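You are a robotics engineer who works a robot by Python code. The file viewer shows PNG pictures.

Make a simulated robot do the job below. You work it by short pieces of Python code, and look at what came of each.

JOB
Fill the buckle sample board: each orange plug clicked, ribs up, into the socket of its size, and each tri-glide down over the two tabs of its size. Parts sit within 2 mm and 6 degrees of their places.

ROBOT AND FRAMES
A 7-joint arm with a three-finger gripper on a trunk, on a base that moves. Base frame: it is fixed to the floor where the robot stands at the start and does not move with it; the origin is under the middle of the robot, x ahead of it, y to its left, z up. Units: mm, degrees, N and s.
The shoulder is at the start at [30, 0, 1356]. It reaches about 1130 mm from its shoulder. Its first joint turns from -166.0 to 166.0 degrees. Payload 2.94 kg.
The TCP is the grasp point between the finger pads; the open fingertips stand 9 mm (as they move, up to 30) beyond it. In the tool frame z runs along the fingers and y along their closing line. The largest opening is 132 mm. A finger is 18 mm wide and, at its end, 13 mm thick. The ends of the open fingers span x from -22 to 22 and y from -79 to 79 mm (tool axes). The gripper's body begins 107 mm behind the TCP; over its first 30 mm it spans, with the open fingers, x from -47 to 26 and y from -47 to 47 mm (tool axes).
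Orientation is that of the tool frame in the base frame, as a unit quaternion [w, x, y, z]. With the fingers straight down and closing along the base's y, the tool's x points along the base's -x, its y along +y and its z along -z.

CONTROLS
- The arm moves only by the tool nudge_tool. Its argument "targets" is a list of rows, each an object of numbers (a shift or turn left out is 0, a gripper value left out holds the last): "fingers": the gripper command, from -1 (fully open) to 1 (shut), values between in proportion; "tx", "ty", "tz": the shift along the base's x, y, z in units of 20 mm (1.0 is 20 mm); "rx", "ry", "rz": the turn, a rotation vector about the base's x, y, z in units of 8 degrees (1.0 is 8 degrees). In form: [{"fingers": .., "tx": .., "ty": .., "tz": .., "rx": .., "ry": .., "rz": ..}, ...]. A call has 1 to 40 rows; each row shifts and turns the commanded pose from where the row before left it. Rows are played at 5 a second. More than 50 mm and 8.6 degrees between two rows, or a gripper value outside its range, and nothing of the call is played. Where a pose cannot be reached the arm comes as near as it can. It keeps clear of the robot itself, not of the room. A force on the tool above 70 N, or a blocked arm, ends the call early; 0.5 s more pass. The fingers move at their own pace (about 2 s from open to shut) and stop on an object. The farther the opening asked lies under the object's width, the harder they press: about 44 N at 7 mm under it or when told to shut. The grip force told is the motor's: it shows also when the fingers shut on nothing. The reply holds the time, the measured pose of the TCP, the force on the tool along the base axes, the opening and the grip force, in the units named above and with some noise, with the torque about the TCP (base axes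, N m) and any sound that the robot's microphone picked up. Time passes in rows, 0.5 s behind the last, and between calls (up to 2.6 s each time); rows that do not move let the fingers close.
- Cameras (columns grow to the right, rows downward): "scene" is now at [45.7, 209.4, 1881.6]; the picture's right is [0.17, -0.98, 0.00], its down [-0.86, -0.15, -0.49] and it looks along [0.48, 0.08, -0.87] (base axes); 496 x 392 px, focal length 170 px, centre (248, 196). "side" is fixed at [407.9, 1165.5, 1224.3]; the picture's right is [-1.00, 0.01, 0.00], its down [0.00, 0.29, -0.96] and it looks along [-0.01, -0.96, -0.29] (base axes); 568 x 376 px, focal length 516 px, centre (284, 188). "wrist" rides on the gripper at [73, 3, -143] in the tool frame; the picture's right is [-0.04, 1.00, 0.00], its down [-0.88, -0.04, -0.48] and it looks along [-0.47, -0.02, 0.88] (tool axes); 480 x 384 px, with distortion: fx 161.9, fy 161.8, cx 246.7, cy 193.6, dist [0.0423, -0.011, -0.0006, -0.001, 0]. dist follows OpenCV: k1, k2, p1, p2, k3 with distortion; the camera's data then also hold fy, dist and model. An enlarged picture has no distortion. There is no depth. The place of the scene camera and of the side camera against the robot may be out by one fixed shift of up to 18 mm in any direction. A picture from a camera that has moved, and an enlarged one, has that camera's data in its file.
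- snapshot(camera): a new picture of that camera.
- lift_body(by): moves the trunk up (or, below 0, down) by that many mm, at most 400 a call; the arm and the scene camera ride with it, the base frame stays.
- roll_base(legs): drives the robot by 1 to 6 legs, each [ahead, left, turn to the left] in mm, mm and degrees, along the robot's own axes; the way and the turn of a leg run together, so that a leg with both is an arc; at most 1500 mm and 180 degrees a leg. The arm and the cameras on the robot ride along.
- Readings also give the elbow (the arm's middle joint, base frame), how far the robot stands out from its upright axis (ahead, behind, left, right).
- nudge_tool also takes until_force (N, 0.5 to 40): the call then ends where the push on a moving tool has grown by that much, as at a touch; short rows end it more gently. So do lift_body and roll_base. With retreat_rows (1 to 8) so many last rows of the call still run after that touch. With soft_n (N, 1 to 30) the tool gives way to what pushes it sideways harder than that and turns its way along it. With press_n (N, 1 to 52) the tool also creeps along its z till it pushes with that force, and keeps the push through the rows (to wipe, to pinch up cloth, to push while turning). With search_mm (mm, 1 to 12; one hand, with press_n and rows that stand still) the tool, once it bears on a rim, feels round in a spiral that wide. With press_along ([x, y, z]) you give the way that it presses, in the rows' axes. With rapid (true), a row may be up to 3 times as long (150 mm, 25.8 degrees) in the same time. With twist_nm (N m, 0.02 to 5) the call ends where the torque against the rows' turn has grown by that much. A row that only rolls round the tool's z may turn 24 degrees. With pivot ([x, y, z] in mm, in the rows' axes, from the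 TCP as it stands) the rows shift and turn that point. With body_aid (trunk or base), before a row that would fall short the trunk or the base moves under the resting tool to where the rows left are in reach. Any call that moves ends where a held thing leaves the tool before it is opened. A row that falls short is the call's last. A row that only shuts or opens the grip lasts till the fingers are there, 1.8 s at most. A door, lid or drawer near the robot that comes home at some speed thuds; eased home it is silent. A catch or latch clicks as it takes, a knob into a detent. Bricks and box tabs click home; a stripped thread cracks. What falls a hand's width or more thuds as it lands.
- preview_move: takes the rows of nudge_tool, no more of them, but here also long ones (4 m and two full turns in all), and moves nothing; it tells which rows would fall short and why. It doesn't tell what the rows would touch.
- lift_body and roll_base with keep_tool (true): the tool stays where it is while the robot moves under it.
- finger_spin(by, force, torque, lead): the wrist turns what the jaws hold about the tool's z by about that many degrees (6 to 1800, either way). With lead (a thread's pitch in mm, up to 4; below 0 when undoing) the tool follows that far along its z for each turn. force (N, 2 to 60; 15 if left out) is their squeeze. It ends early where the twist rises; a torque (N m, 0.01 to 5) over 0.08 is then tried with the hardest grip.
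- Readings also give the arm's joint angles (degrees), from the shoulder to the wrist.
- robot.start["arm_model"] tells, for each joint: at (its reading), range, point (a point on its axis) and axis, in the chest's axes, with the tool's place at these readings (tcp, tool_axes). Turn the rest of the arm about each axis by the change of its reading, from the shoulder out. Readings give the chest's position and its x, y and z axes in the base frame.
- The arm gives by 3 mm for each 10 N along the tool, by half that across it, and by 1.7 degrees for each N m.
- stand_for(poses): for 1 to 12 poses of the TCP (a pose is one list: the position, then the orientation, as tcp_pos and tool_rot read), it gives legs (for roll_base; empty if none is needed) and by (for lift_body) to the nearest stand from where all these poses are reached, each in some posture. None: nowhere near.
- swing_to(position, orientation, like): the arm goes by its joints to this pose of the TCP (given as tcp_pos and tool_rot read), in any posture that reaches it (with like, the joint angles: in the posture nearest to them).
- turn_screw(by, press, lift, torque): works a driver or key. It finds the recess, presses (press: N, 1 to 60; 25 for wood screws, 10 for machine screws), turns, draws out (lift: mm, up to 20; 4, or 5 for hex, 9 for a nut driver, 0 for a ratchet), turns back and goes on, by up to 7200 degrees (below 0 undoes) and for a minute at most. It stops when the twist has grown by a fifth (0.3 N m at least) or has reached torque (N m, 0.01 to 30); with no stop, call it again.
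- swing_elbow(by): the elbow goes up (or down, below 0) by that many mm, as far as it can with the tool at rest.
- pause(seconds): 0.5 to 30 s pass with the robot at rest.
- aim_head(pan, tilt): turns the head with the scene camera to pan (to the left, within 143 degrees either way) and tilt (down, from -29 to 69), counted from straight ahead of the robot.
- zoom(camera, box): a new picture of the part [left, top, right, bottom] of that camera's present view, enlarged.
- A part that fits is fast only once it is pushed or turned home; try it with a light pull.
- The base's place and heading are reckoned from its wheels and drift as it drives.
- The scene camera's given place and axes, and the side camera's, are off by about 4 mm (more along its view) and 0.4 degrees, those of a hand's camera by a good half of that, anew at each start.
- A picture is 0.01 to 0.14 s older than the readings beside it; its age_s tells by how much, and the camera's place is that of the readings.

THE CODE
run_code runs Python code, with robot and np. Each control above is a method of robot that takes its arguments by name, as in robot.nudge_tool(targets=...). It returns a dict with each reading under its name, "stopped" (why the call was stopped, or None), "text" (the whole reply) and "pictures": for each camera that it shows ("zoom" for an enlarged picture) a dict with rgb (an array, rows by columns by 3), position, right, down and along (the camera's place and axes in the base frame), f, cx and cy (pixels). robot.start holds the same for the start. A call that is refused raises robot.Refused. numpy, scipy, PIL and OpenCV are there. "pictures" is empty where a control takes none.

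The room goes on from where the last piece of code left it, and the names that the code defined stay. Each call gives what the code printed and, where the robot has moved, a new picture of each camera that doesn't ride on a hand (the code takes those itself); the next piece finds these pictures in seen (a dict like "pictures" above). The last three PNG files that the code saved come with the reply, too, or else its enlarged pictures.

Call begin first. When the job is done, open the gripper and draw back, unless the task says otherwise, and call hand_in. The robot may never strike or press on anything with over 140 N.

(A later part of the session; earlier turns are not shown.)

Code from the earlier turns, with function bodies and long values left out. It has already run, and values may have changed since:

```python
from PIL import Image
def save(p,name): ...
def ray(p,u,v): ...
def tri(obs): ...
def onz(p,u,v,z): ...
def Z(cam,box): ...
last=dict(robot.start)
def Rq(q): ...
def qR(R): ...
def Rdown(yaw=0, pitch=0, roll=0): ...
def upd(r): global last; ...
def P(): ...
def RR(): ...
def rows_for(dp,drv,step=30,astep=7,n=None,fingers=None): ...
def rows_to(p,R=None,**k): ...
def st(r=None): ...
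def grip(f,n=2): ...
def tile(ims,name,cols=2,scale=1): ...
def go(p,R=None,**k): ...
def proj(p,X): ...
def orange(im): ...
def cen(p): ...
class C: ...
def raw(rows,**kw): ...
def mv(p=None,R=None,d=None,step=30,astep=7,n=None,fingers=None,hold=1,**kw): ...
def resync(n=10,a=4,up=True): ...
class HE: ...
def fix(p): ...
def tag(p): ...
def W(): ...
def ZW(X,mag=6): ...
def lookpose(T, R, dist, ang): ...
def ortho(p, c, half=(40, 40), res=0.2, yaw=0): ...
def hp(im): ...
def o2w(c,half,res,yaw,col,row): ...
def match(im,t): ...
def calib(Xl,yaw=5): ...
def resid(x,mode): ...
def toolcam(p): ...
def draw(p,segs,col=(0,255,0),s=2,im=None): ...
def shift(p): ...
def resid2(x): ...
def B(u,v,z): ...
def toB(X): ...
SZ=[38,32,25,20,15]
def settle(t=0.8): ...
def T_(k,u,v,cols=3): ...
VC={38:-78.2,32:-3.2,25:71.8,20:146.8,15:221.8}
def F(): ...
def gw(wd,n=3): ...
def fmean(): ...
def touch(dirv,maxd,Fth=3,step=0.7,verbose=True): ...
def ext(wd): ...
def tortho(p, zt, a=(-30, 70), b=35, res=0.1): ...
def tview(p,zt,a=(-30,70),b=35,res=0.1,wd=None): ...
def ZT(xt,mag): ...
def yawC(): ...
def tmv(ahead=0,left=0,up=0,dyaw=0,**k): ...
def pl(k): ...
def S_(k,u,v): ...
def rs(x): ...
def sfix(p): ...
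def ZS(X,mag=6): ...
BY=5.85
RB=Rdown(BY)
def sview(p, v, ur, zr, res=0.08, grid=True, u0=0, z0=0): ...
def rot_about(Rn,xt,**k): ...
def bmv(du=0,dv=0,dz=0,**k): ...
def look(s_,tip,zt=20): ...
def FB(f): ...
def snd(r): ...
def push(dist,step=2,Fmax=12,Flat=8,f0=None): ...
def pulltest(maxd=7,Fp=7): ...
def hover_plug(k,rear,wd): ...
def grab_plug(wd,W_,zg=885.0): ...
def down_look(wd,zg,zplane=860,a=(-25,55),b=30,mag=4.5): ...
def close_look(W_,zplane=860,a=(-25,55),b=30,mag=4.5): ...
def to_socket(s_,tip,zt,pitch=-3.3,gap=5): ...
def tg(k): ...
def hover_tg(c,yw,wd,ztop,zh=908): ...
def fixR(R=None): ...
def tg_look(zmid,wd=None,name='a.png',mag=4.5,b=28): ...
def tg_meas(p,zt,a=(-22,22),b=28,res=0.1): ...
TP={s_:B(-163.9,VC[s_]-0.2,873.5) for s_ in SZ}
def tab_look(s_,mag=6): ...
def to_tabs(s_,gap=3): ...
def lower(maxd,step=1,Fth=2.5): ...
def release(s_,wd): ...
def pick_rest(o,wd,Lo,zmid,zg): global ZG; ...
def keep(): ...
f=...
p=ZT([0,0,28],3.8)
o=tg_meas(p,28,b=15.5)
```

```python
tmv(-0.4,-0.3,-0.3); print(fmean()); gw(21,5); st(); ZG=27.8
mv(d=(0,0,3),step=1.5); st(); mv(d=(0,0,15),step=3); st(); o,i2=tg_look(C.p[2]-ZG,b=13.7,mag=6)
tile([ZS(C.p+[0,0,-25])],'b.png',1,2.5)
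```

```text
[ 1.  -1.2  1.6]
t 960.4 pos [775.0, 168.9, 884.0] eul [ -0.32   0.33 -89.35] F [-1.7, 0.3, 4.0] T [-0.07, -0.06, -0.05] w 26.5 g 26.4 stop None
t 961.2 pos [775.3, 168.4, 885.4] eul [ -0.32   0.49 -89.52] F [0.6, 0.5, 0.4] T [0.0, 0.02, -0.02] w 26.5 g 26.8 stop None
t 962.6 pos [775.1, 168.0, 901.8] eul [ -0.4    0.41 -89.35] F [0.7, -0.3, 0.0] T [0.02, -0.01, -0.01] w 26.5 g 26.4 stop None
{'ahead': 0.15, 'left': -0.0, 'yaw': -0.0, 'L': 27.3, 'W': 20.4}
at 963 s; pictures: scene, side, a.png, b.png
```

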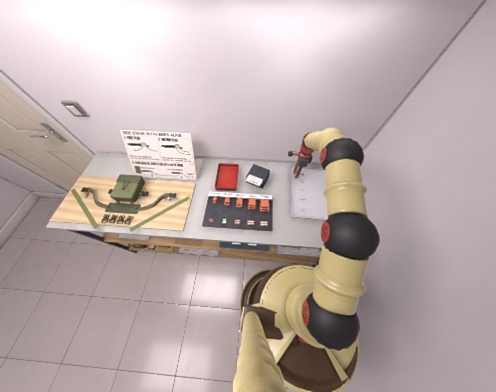

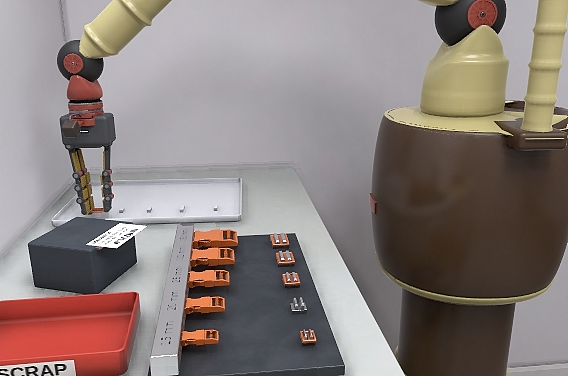

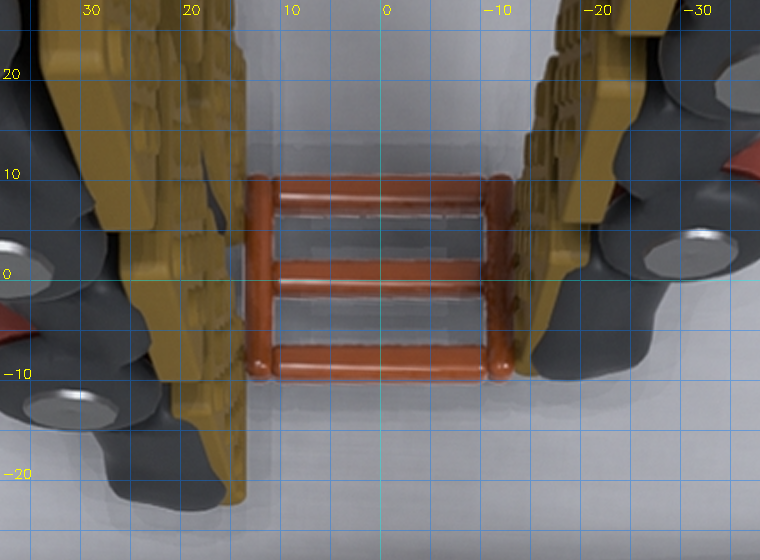

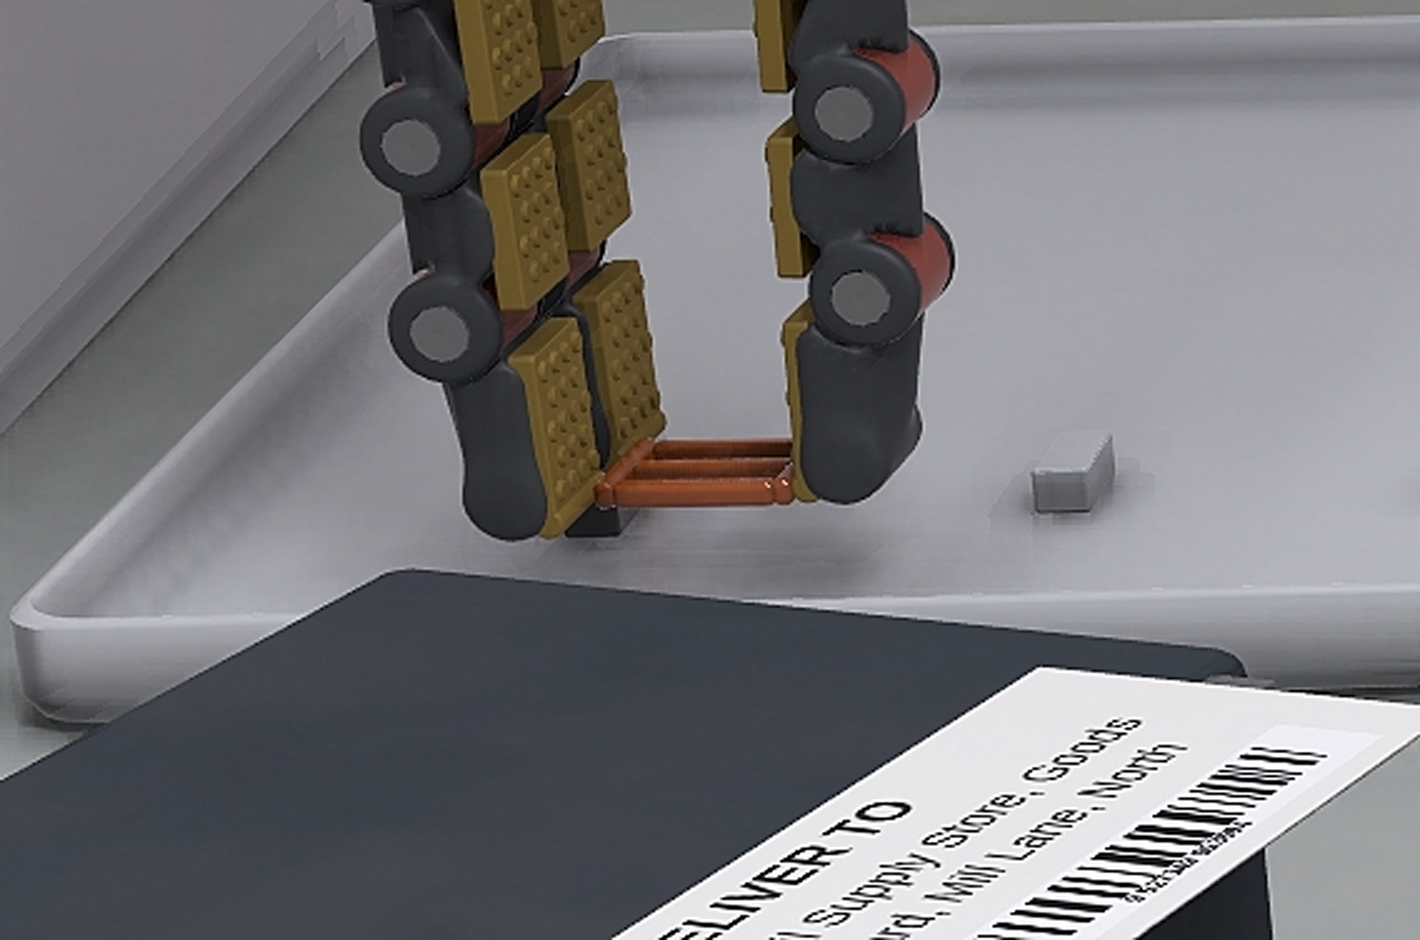

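```python
settle(3); o2,_=tg_look(C.p[2]-ZG,b=13.7,mag=6,name=None); st()
if abs(o2['ahead']-o['ahead'])<0.2 and last['width']>26:
    p,ps=to_tabs(20,gap=1.5)
```

```text
{'ahead': 0.2, 'left': 0.0, 'yaw': -0.0, 'L': 27.3, 'W': 20.3}
t 967.2 pos [775.3, 168.0, 901.4] eul [ -0.4    0.41 -89.35] F [0.3, 0.6, 0.2] T [0.02, -0.05, -0.01] w 26.5 g 26.1 stop None
t 976.9 pos [379.3, 560.2, 914.7] eul [-0.37 -0.44  5.5 ] F [0.9, 0.4, -0.1] T [-0.01, 0.04, 0.05] w 26.5 g 26.8 stop None
at 977 s; pictures: scene, side, a.png, b.png
```

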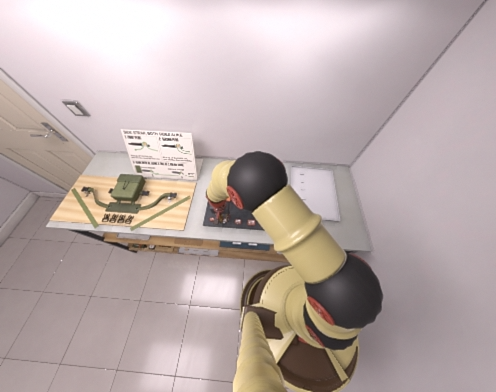

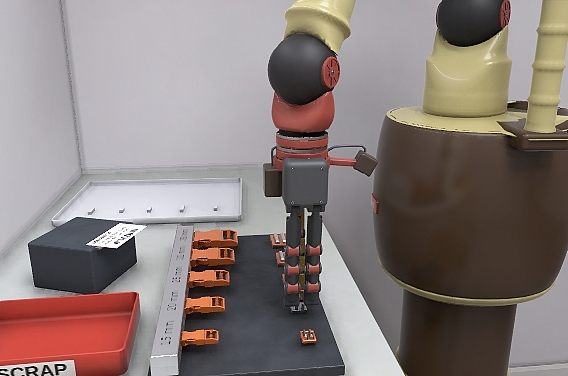

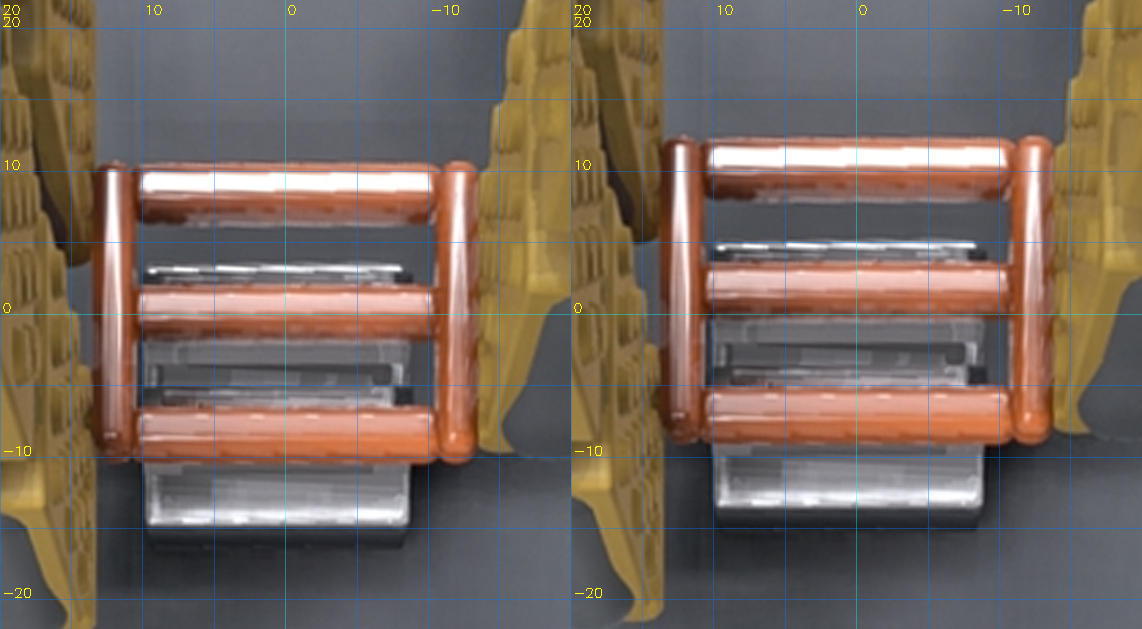

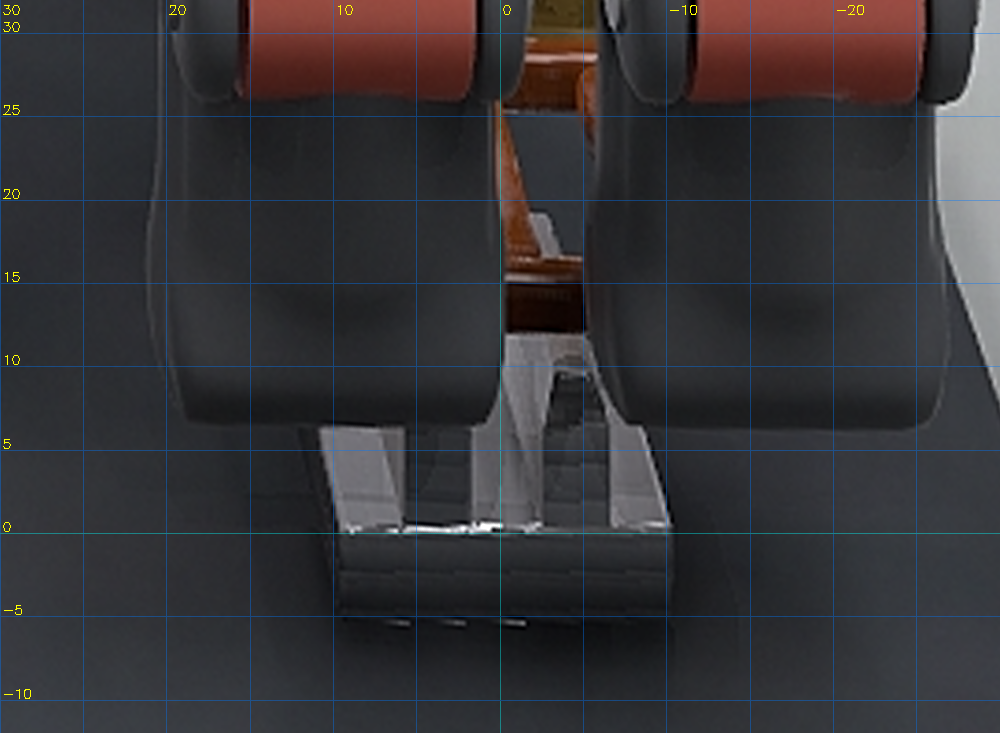

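```python
bmv(du=0.7,dv=0.5,dz=-2); p,ps=tab_look(20)
```

```text
t 978.4 pos [380.6, 560.3, 913.2] eul [-0.37 -0.44  5.5 ] F [-0.7, -0.2, 0.5] T [0.01, 0.01, -0.01] w 26.5 g 26.3 stop None
at 978 s; pictures: scene, side, a.png, b.png
```

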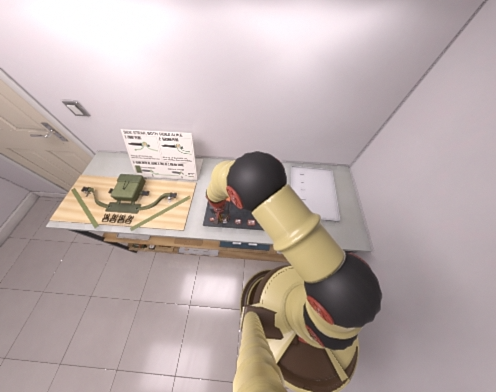

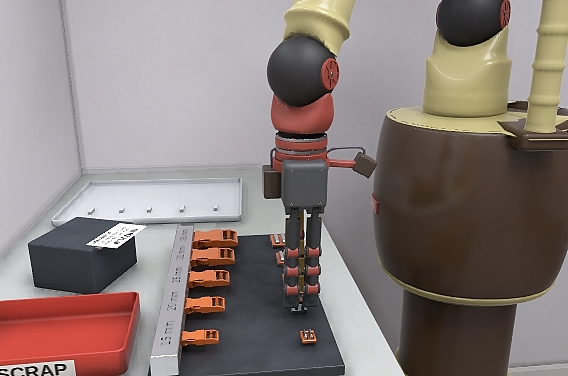

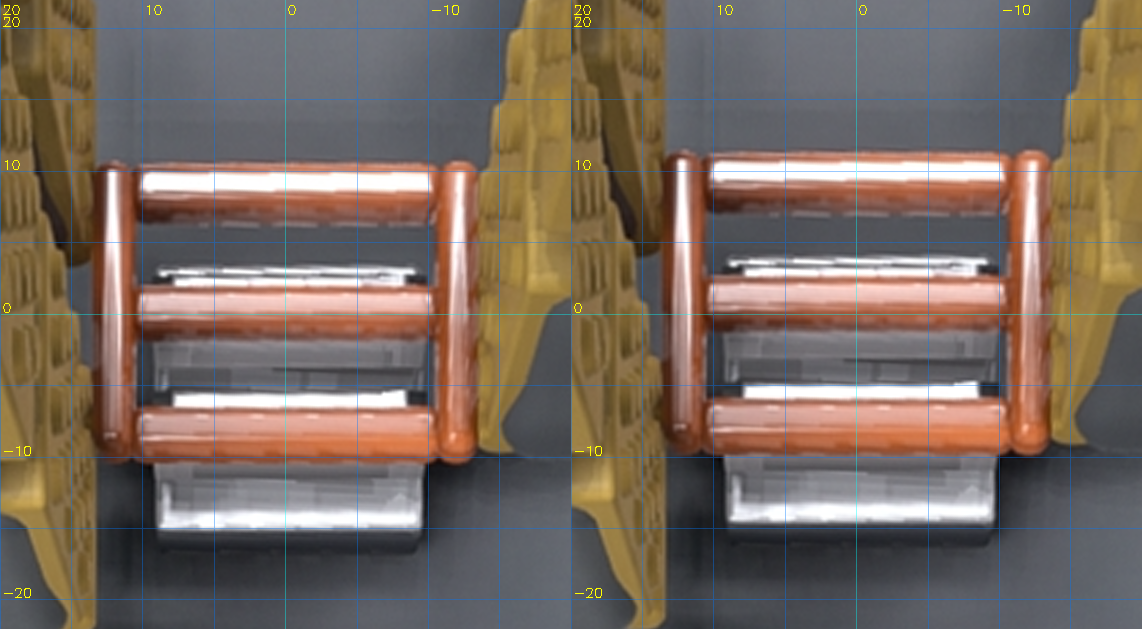

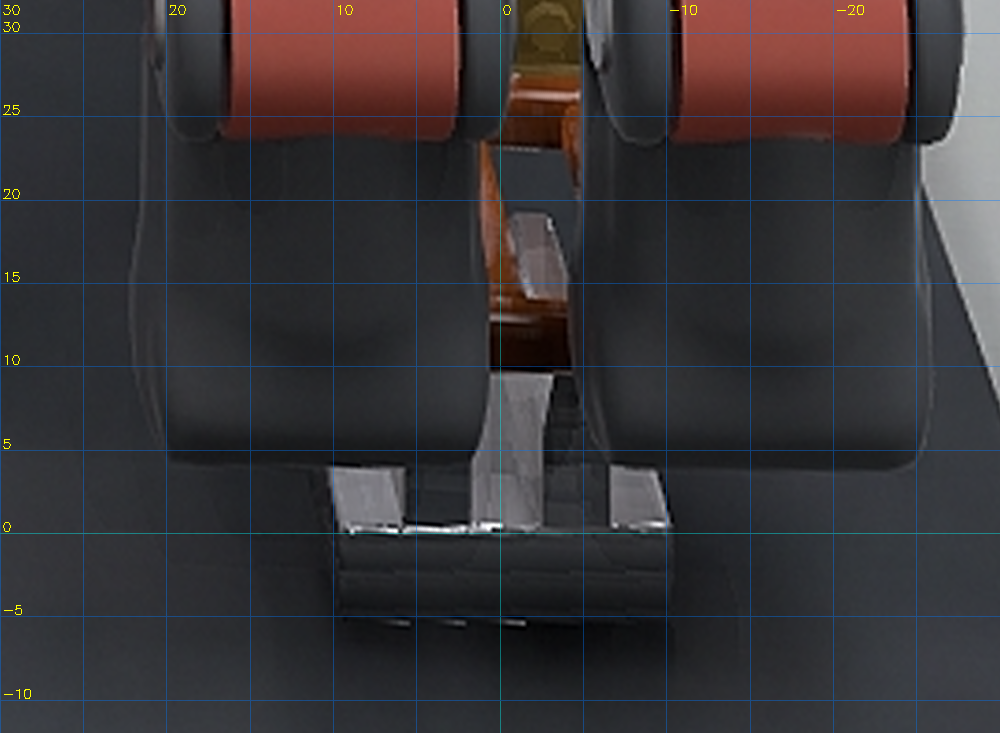

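```python
bmv(du=-0.4,dv=-0.2)
lower(15,Fth=2.2)
p,ps=tab_look(20)
```

```text
1.0 cmd [-163.6   147.62  910.3 ] read [-164.21  146.6   911.5 ] F [-0.44 -0.36  0.5 ] bottom 880.7 []
2.0 cmd [-163.6   147.62  909.3 ] read [-164.67  147.05  911.  ] F [ 0.02  0.2  -0.2 ] bottom 879.7 []
3.0 cmd [-163.6   147.62  908.3 ] read [-164.42  146.52  908.5 ] F [-0.59  0.16  0.  ] bottom 878.7 []
4.0 cmd [-163.6   147.62  907.3 ] read [-164.62  146.54  908.3 ] F [ 1.36  0.56 -1.1 ] bottom 877.7 []
5.0 cmd [-163.6   147.62  906.3 ] read [-163.65  147.15  907.4 ] F [0.84 1.32 0.  ] bottom 876.7 []
6.0 cmd [-163.6   147.62  905.3 ] read [-165.49  146.93  906.1 ] F [ 0.42  1.16 -0.6 ] bottom 875.7 []
7.0 cmd [-163.6   147.62  904.3 ] read [-165.74  146.46  905.4 ] F [ 0.54  0.35 -0.1 ] bottom 874.7 []
8.0 cmd [-163.6   147.62  903.3 ] read [-164.54  146.33  905.3 ] F [ 0.21  2.09 -0.9 ] bottom 873.7 []
9.0 cmd [-163.6   147.62  902.3 ] read [-166.42  146.63  902.9 ] F [2.88 0.61 0.  ] bottom 872.7 []
10.0 cmd [-163.6   147.62  901.3 ] read [-164.68  146.95  902.4 ] F [0.39 0.86 0.7 ] bottom 871.7 []
11.0 cmd [-163.6   147.62  900.3 ] read [-164.82  147.57  901.7 ] F [0.23 1.28 1.8 ] bottom 870.7 []
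12.0 cmd [-163.6   147.62  899.3 ] read [-164.72  147.56  901.7 ] F [0.11 1.09 2.5 ] bottom 869.7 []
t 991.4 pos [379.3, 559.9, 901.7] eul [-0.25 -0.45  5.5 ] F [-0.4, 0.7, 2.7] T [0.03, 0.04, -0.02] w 26.5 g 26.8 stop None
at 991 s; pictures: scene, side, a.png, b.png
```

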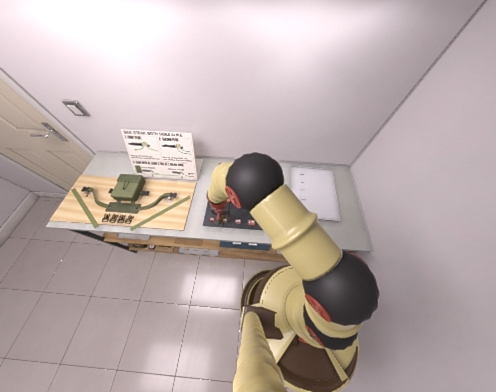

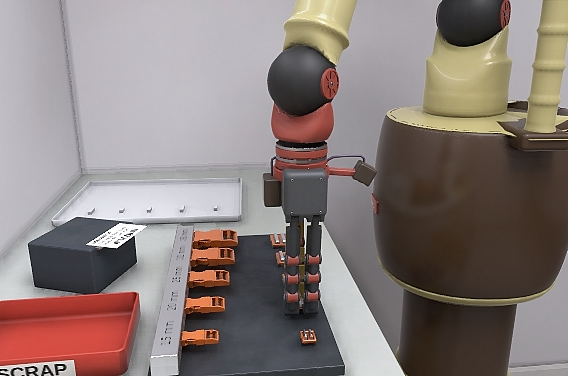

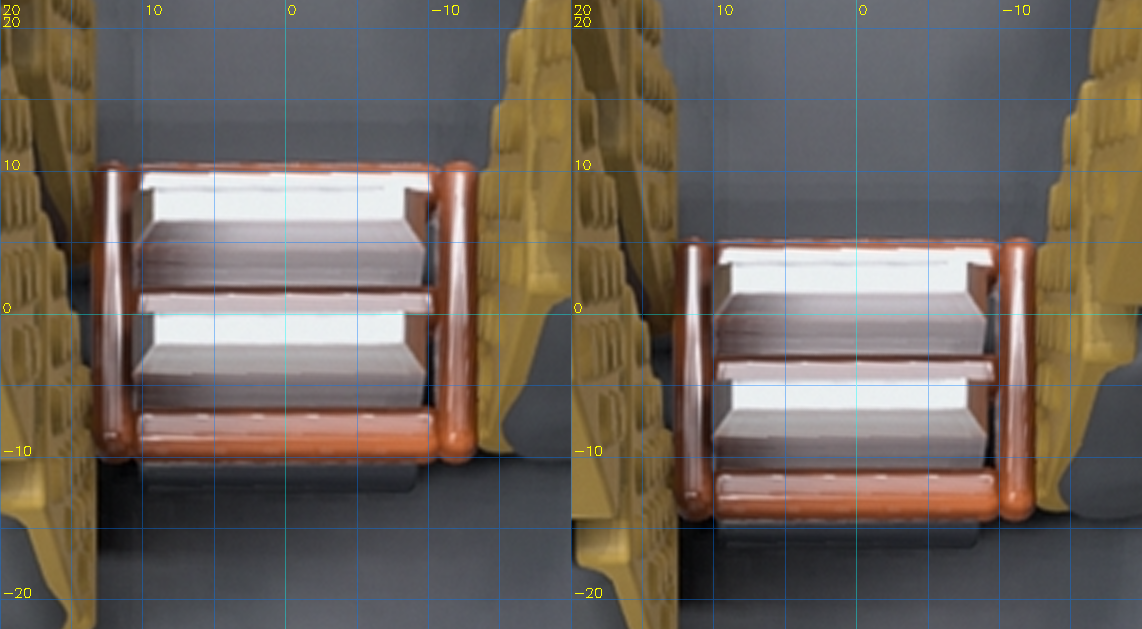

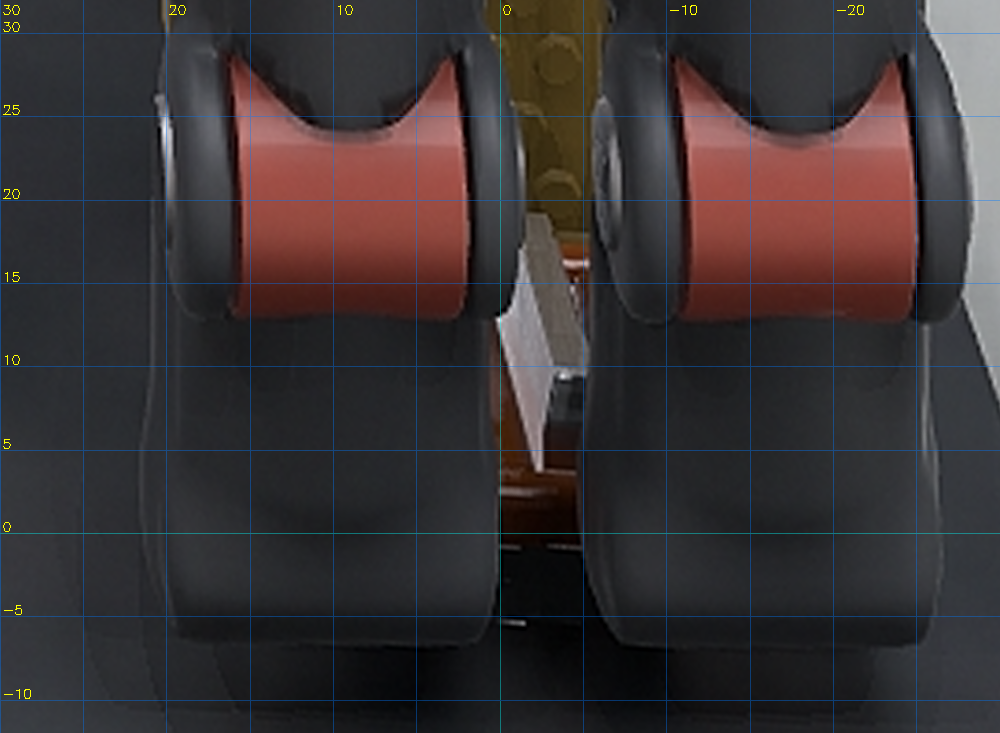

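```python
release(20,35)
mv([C.p[0],C.p[1],950]); grip(-1,2)
A=[];Bq=[]
for s_ in SZ[::-1]:
    mv(B(-75,VC[s_],935),RB); settle(0.6)
    A.append(ortho(ZW(B(-55,VC[s_],888),4),B(-52,VC[s_],888),(45,32),0.17,BY)); Bq.append(ortho(ZW(TP[s_],6),TP[s_]+[0,0,4],(22,32),0.17,BY))
Image.fromarray(np.vstack([np.hstack(A),np.hstack(Bq)])).save('a.png')
mv(B(-100,-75,1000)); mv([430,230,1080]); settle(2); st()
tile([ZS(B(-55,VC[s_],885)) for s_ in (32,20,15)]+[ZS(TP[s_]) for s_ in (32,20,15)],'b.png',3)
tile([Z('side',[0,160,360,376])],'c.png',1,2)
```

```text
before release [-0.72  0.78  2.5 ]
[ 0.51 -0.96 -0.1 ]
t 1016.0 pos [428.5, 230.3, 1083.7] eul [-0.36 -0.33  5.5 ] F [0.3, -0.1, -0.4] T [-0.03, -0.01, 0.03] w 131.8 g 0.2 stop None
at 1016 s; pictures: scene, side, a.png, b.png, c.png
```

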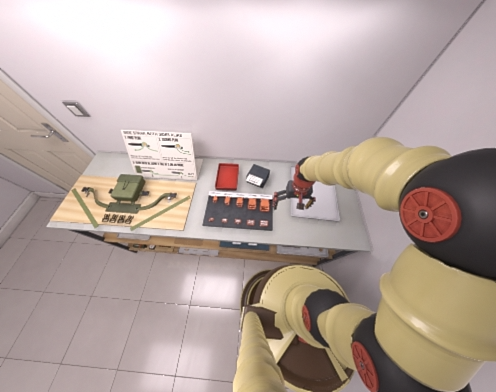

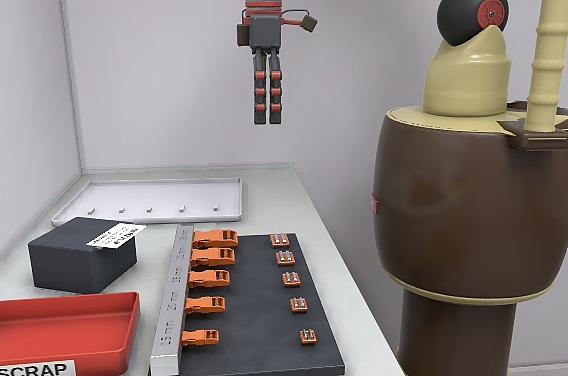

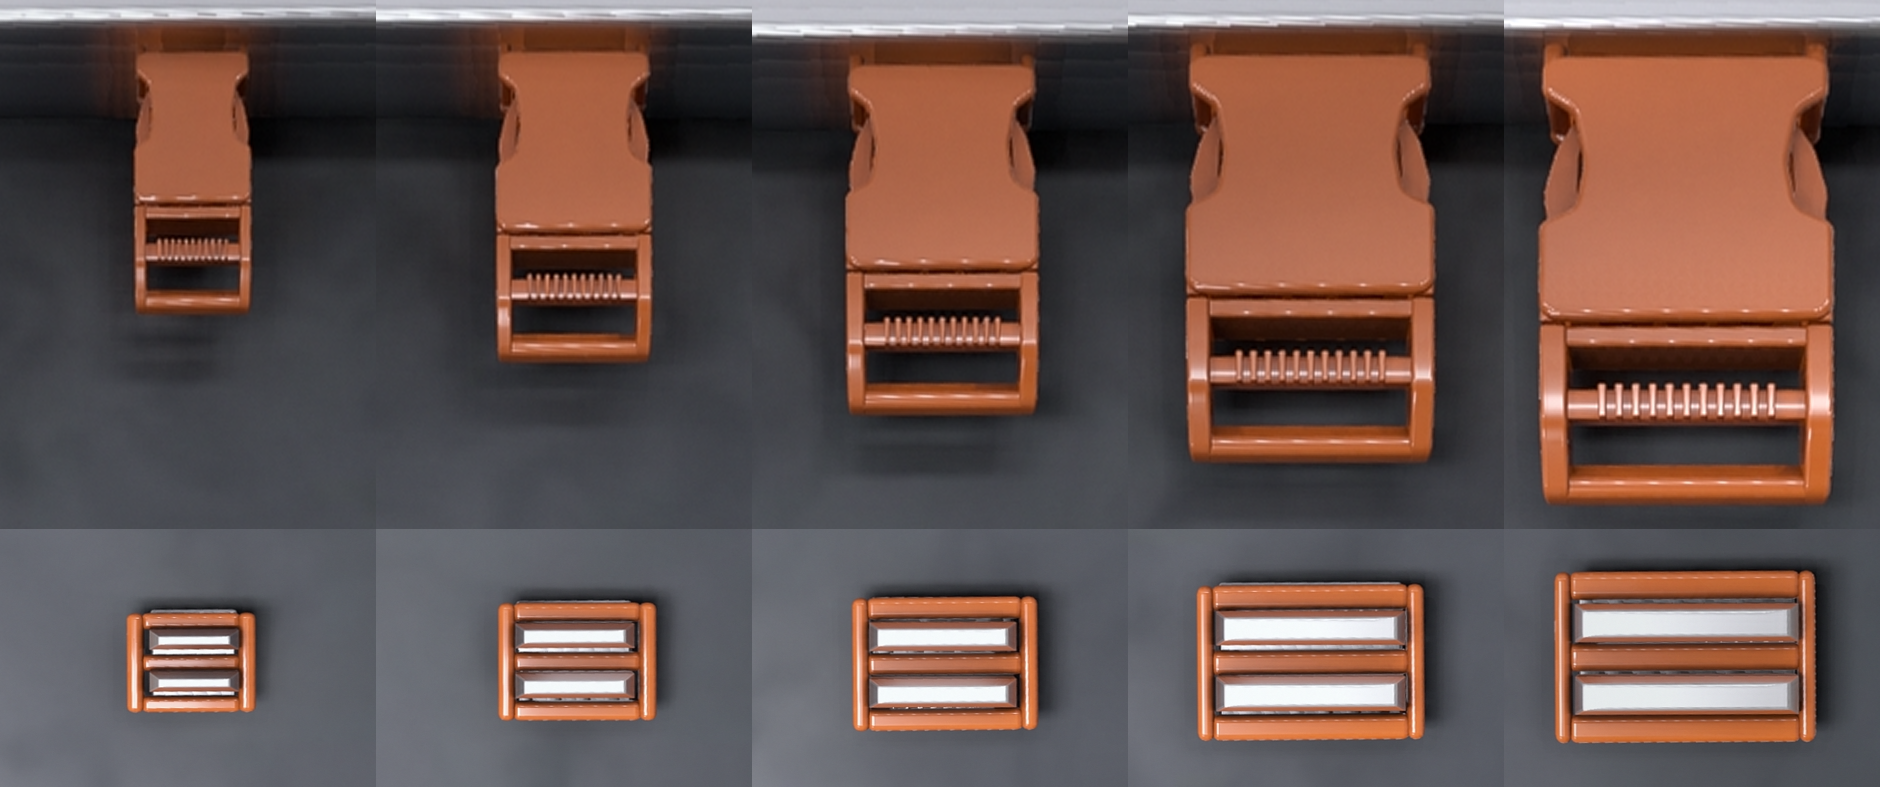

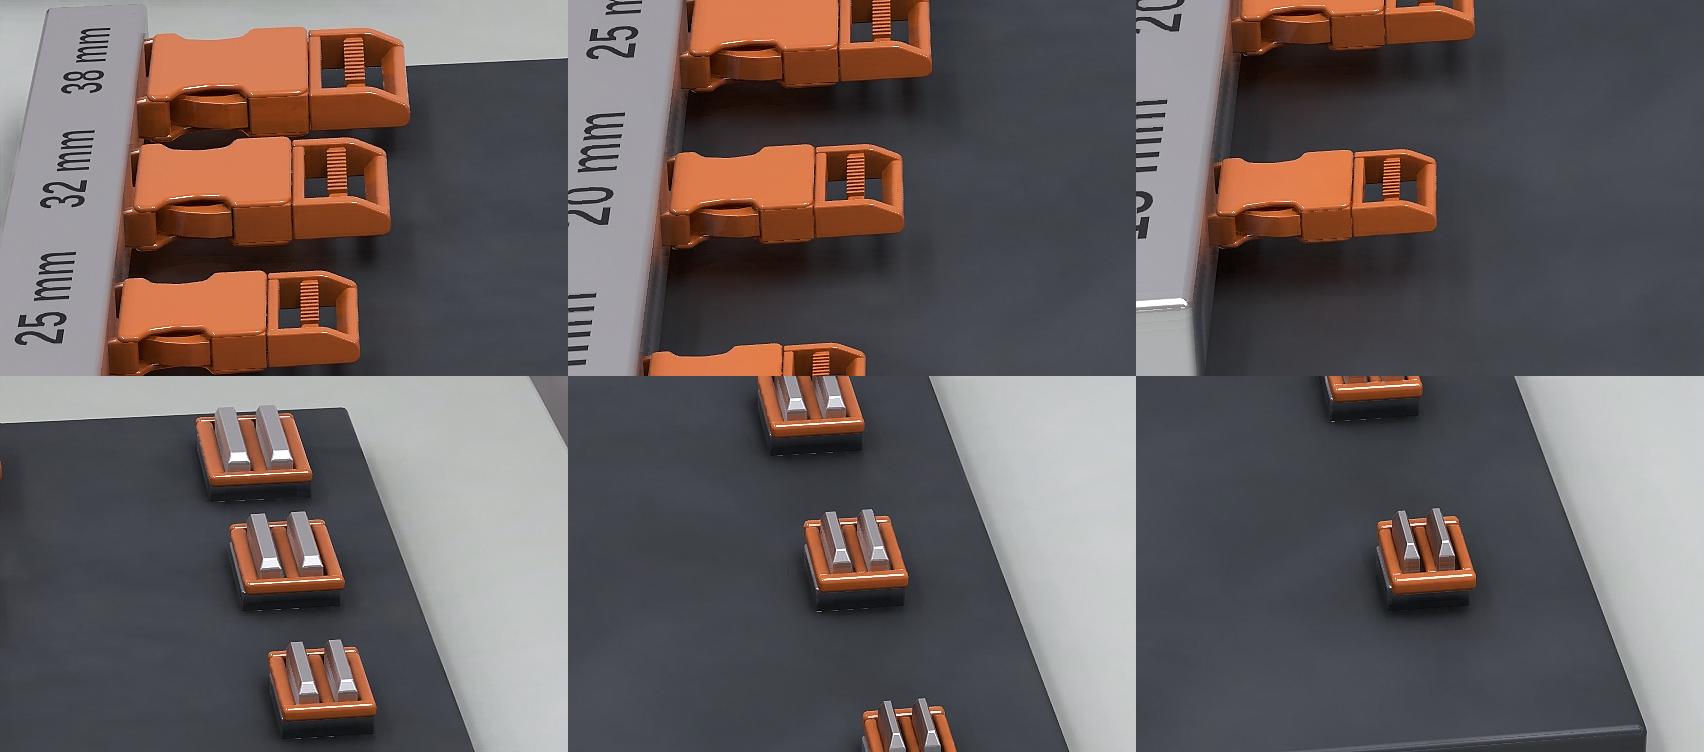

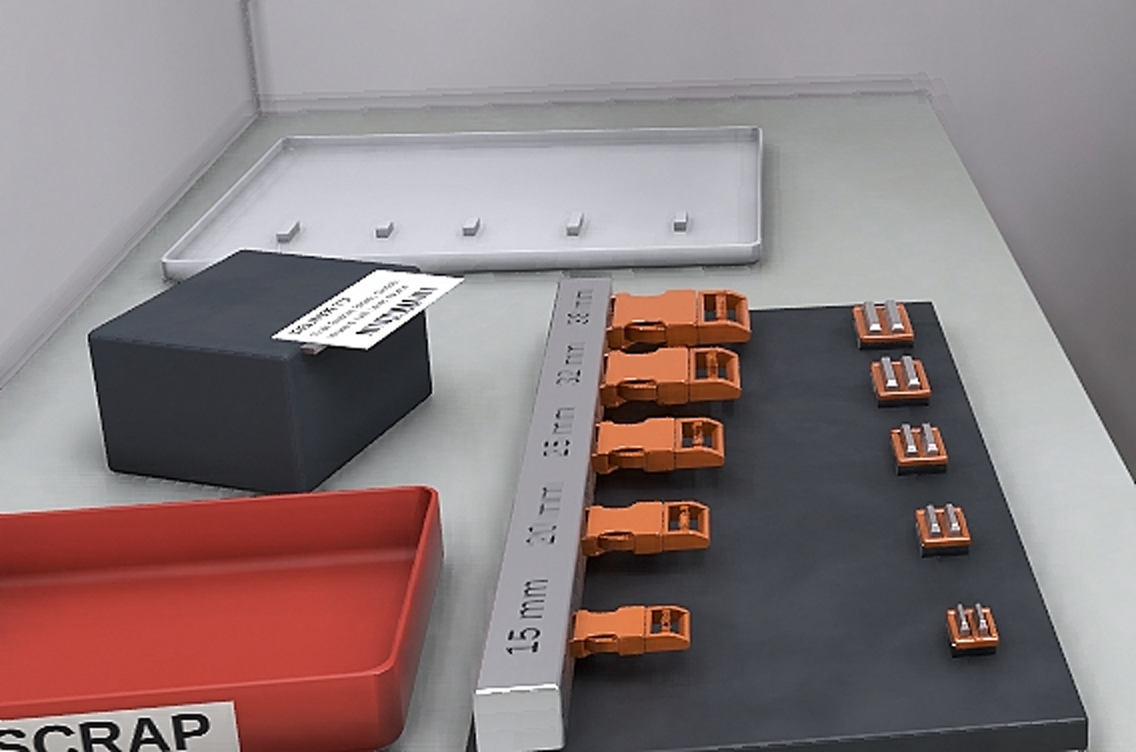

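Request:
hand_in()

```text
Handed in.
```

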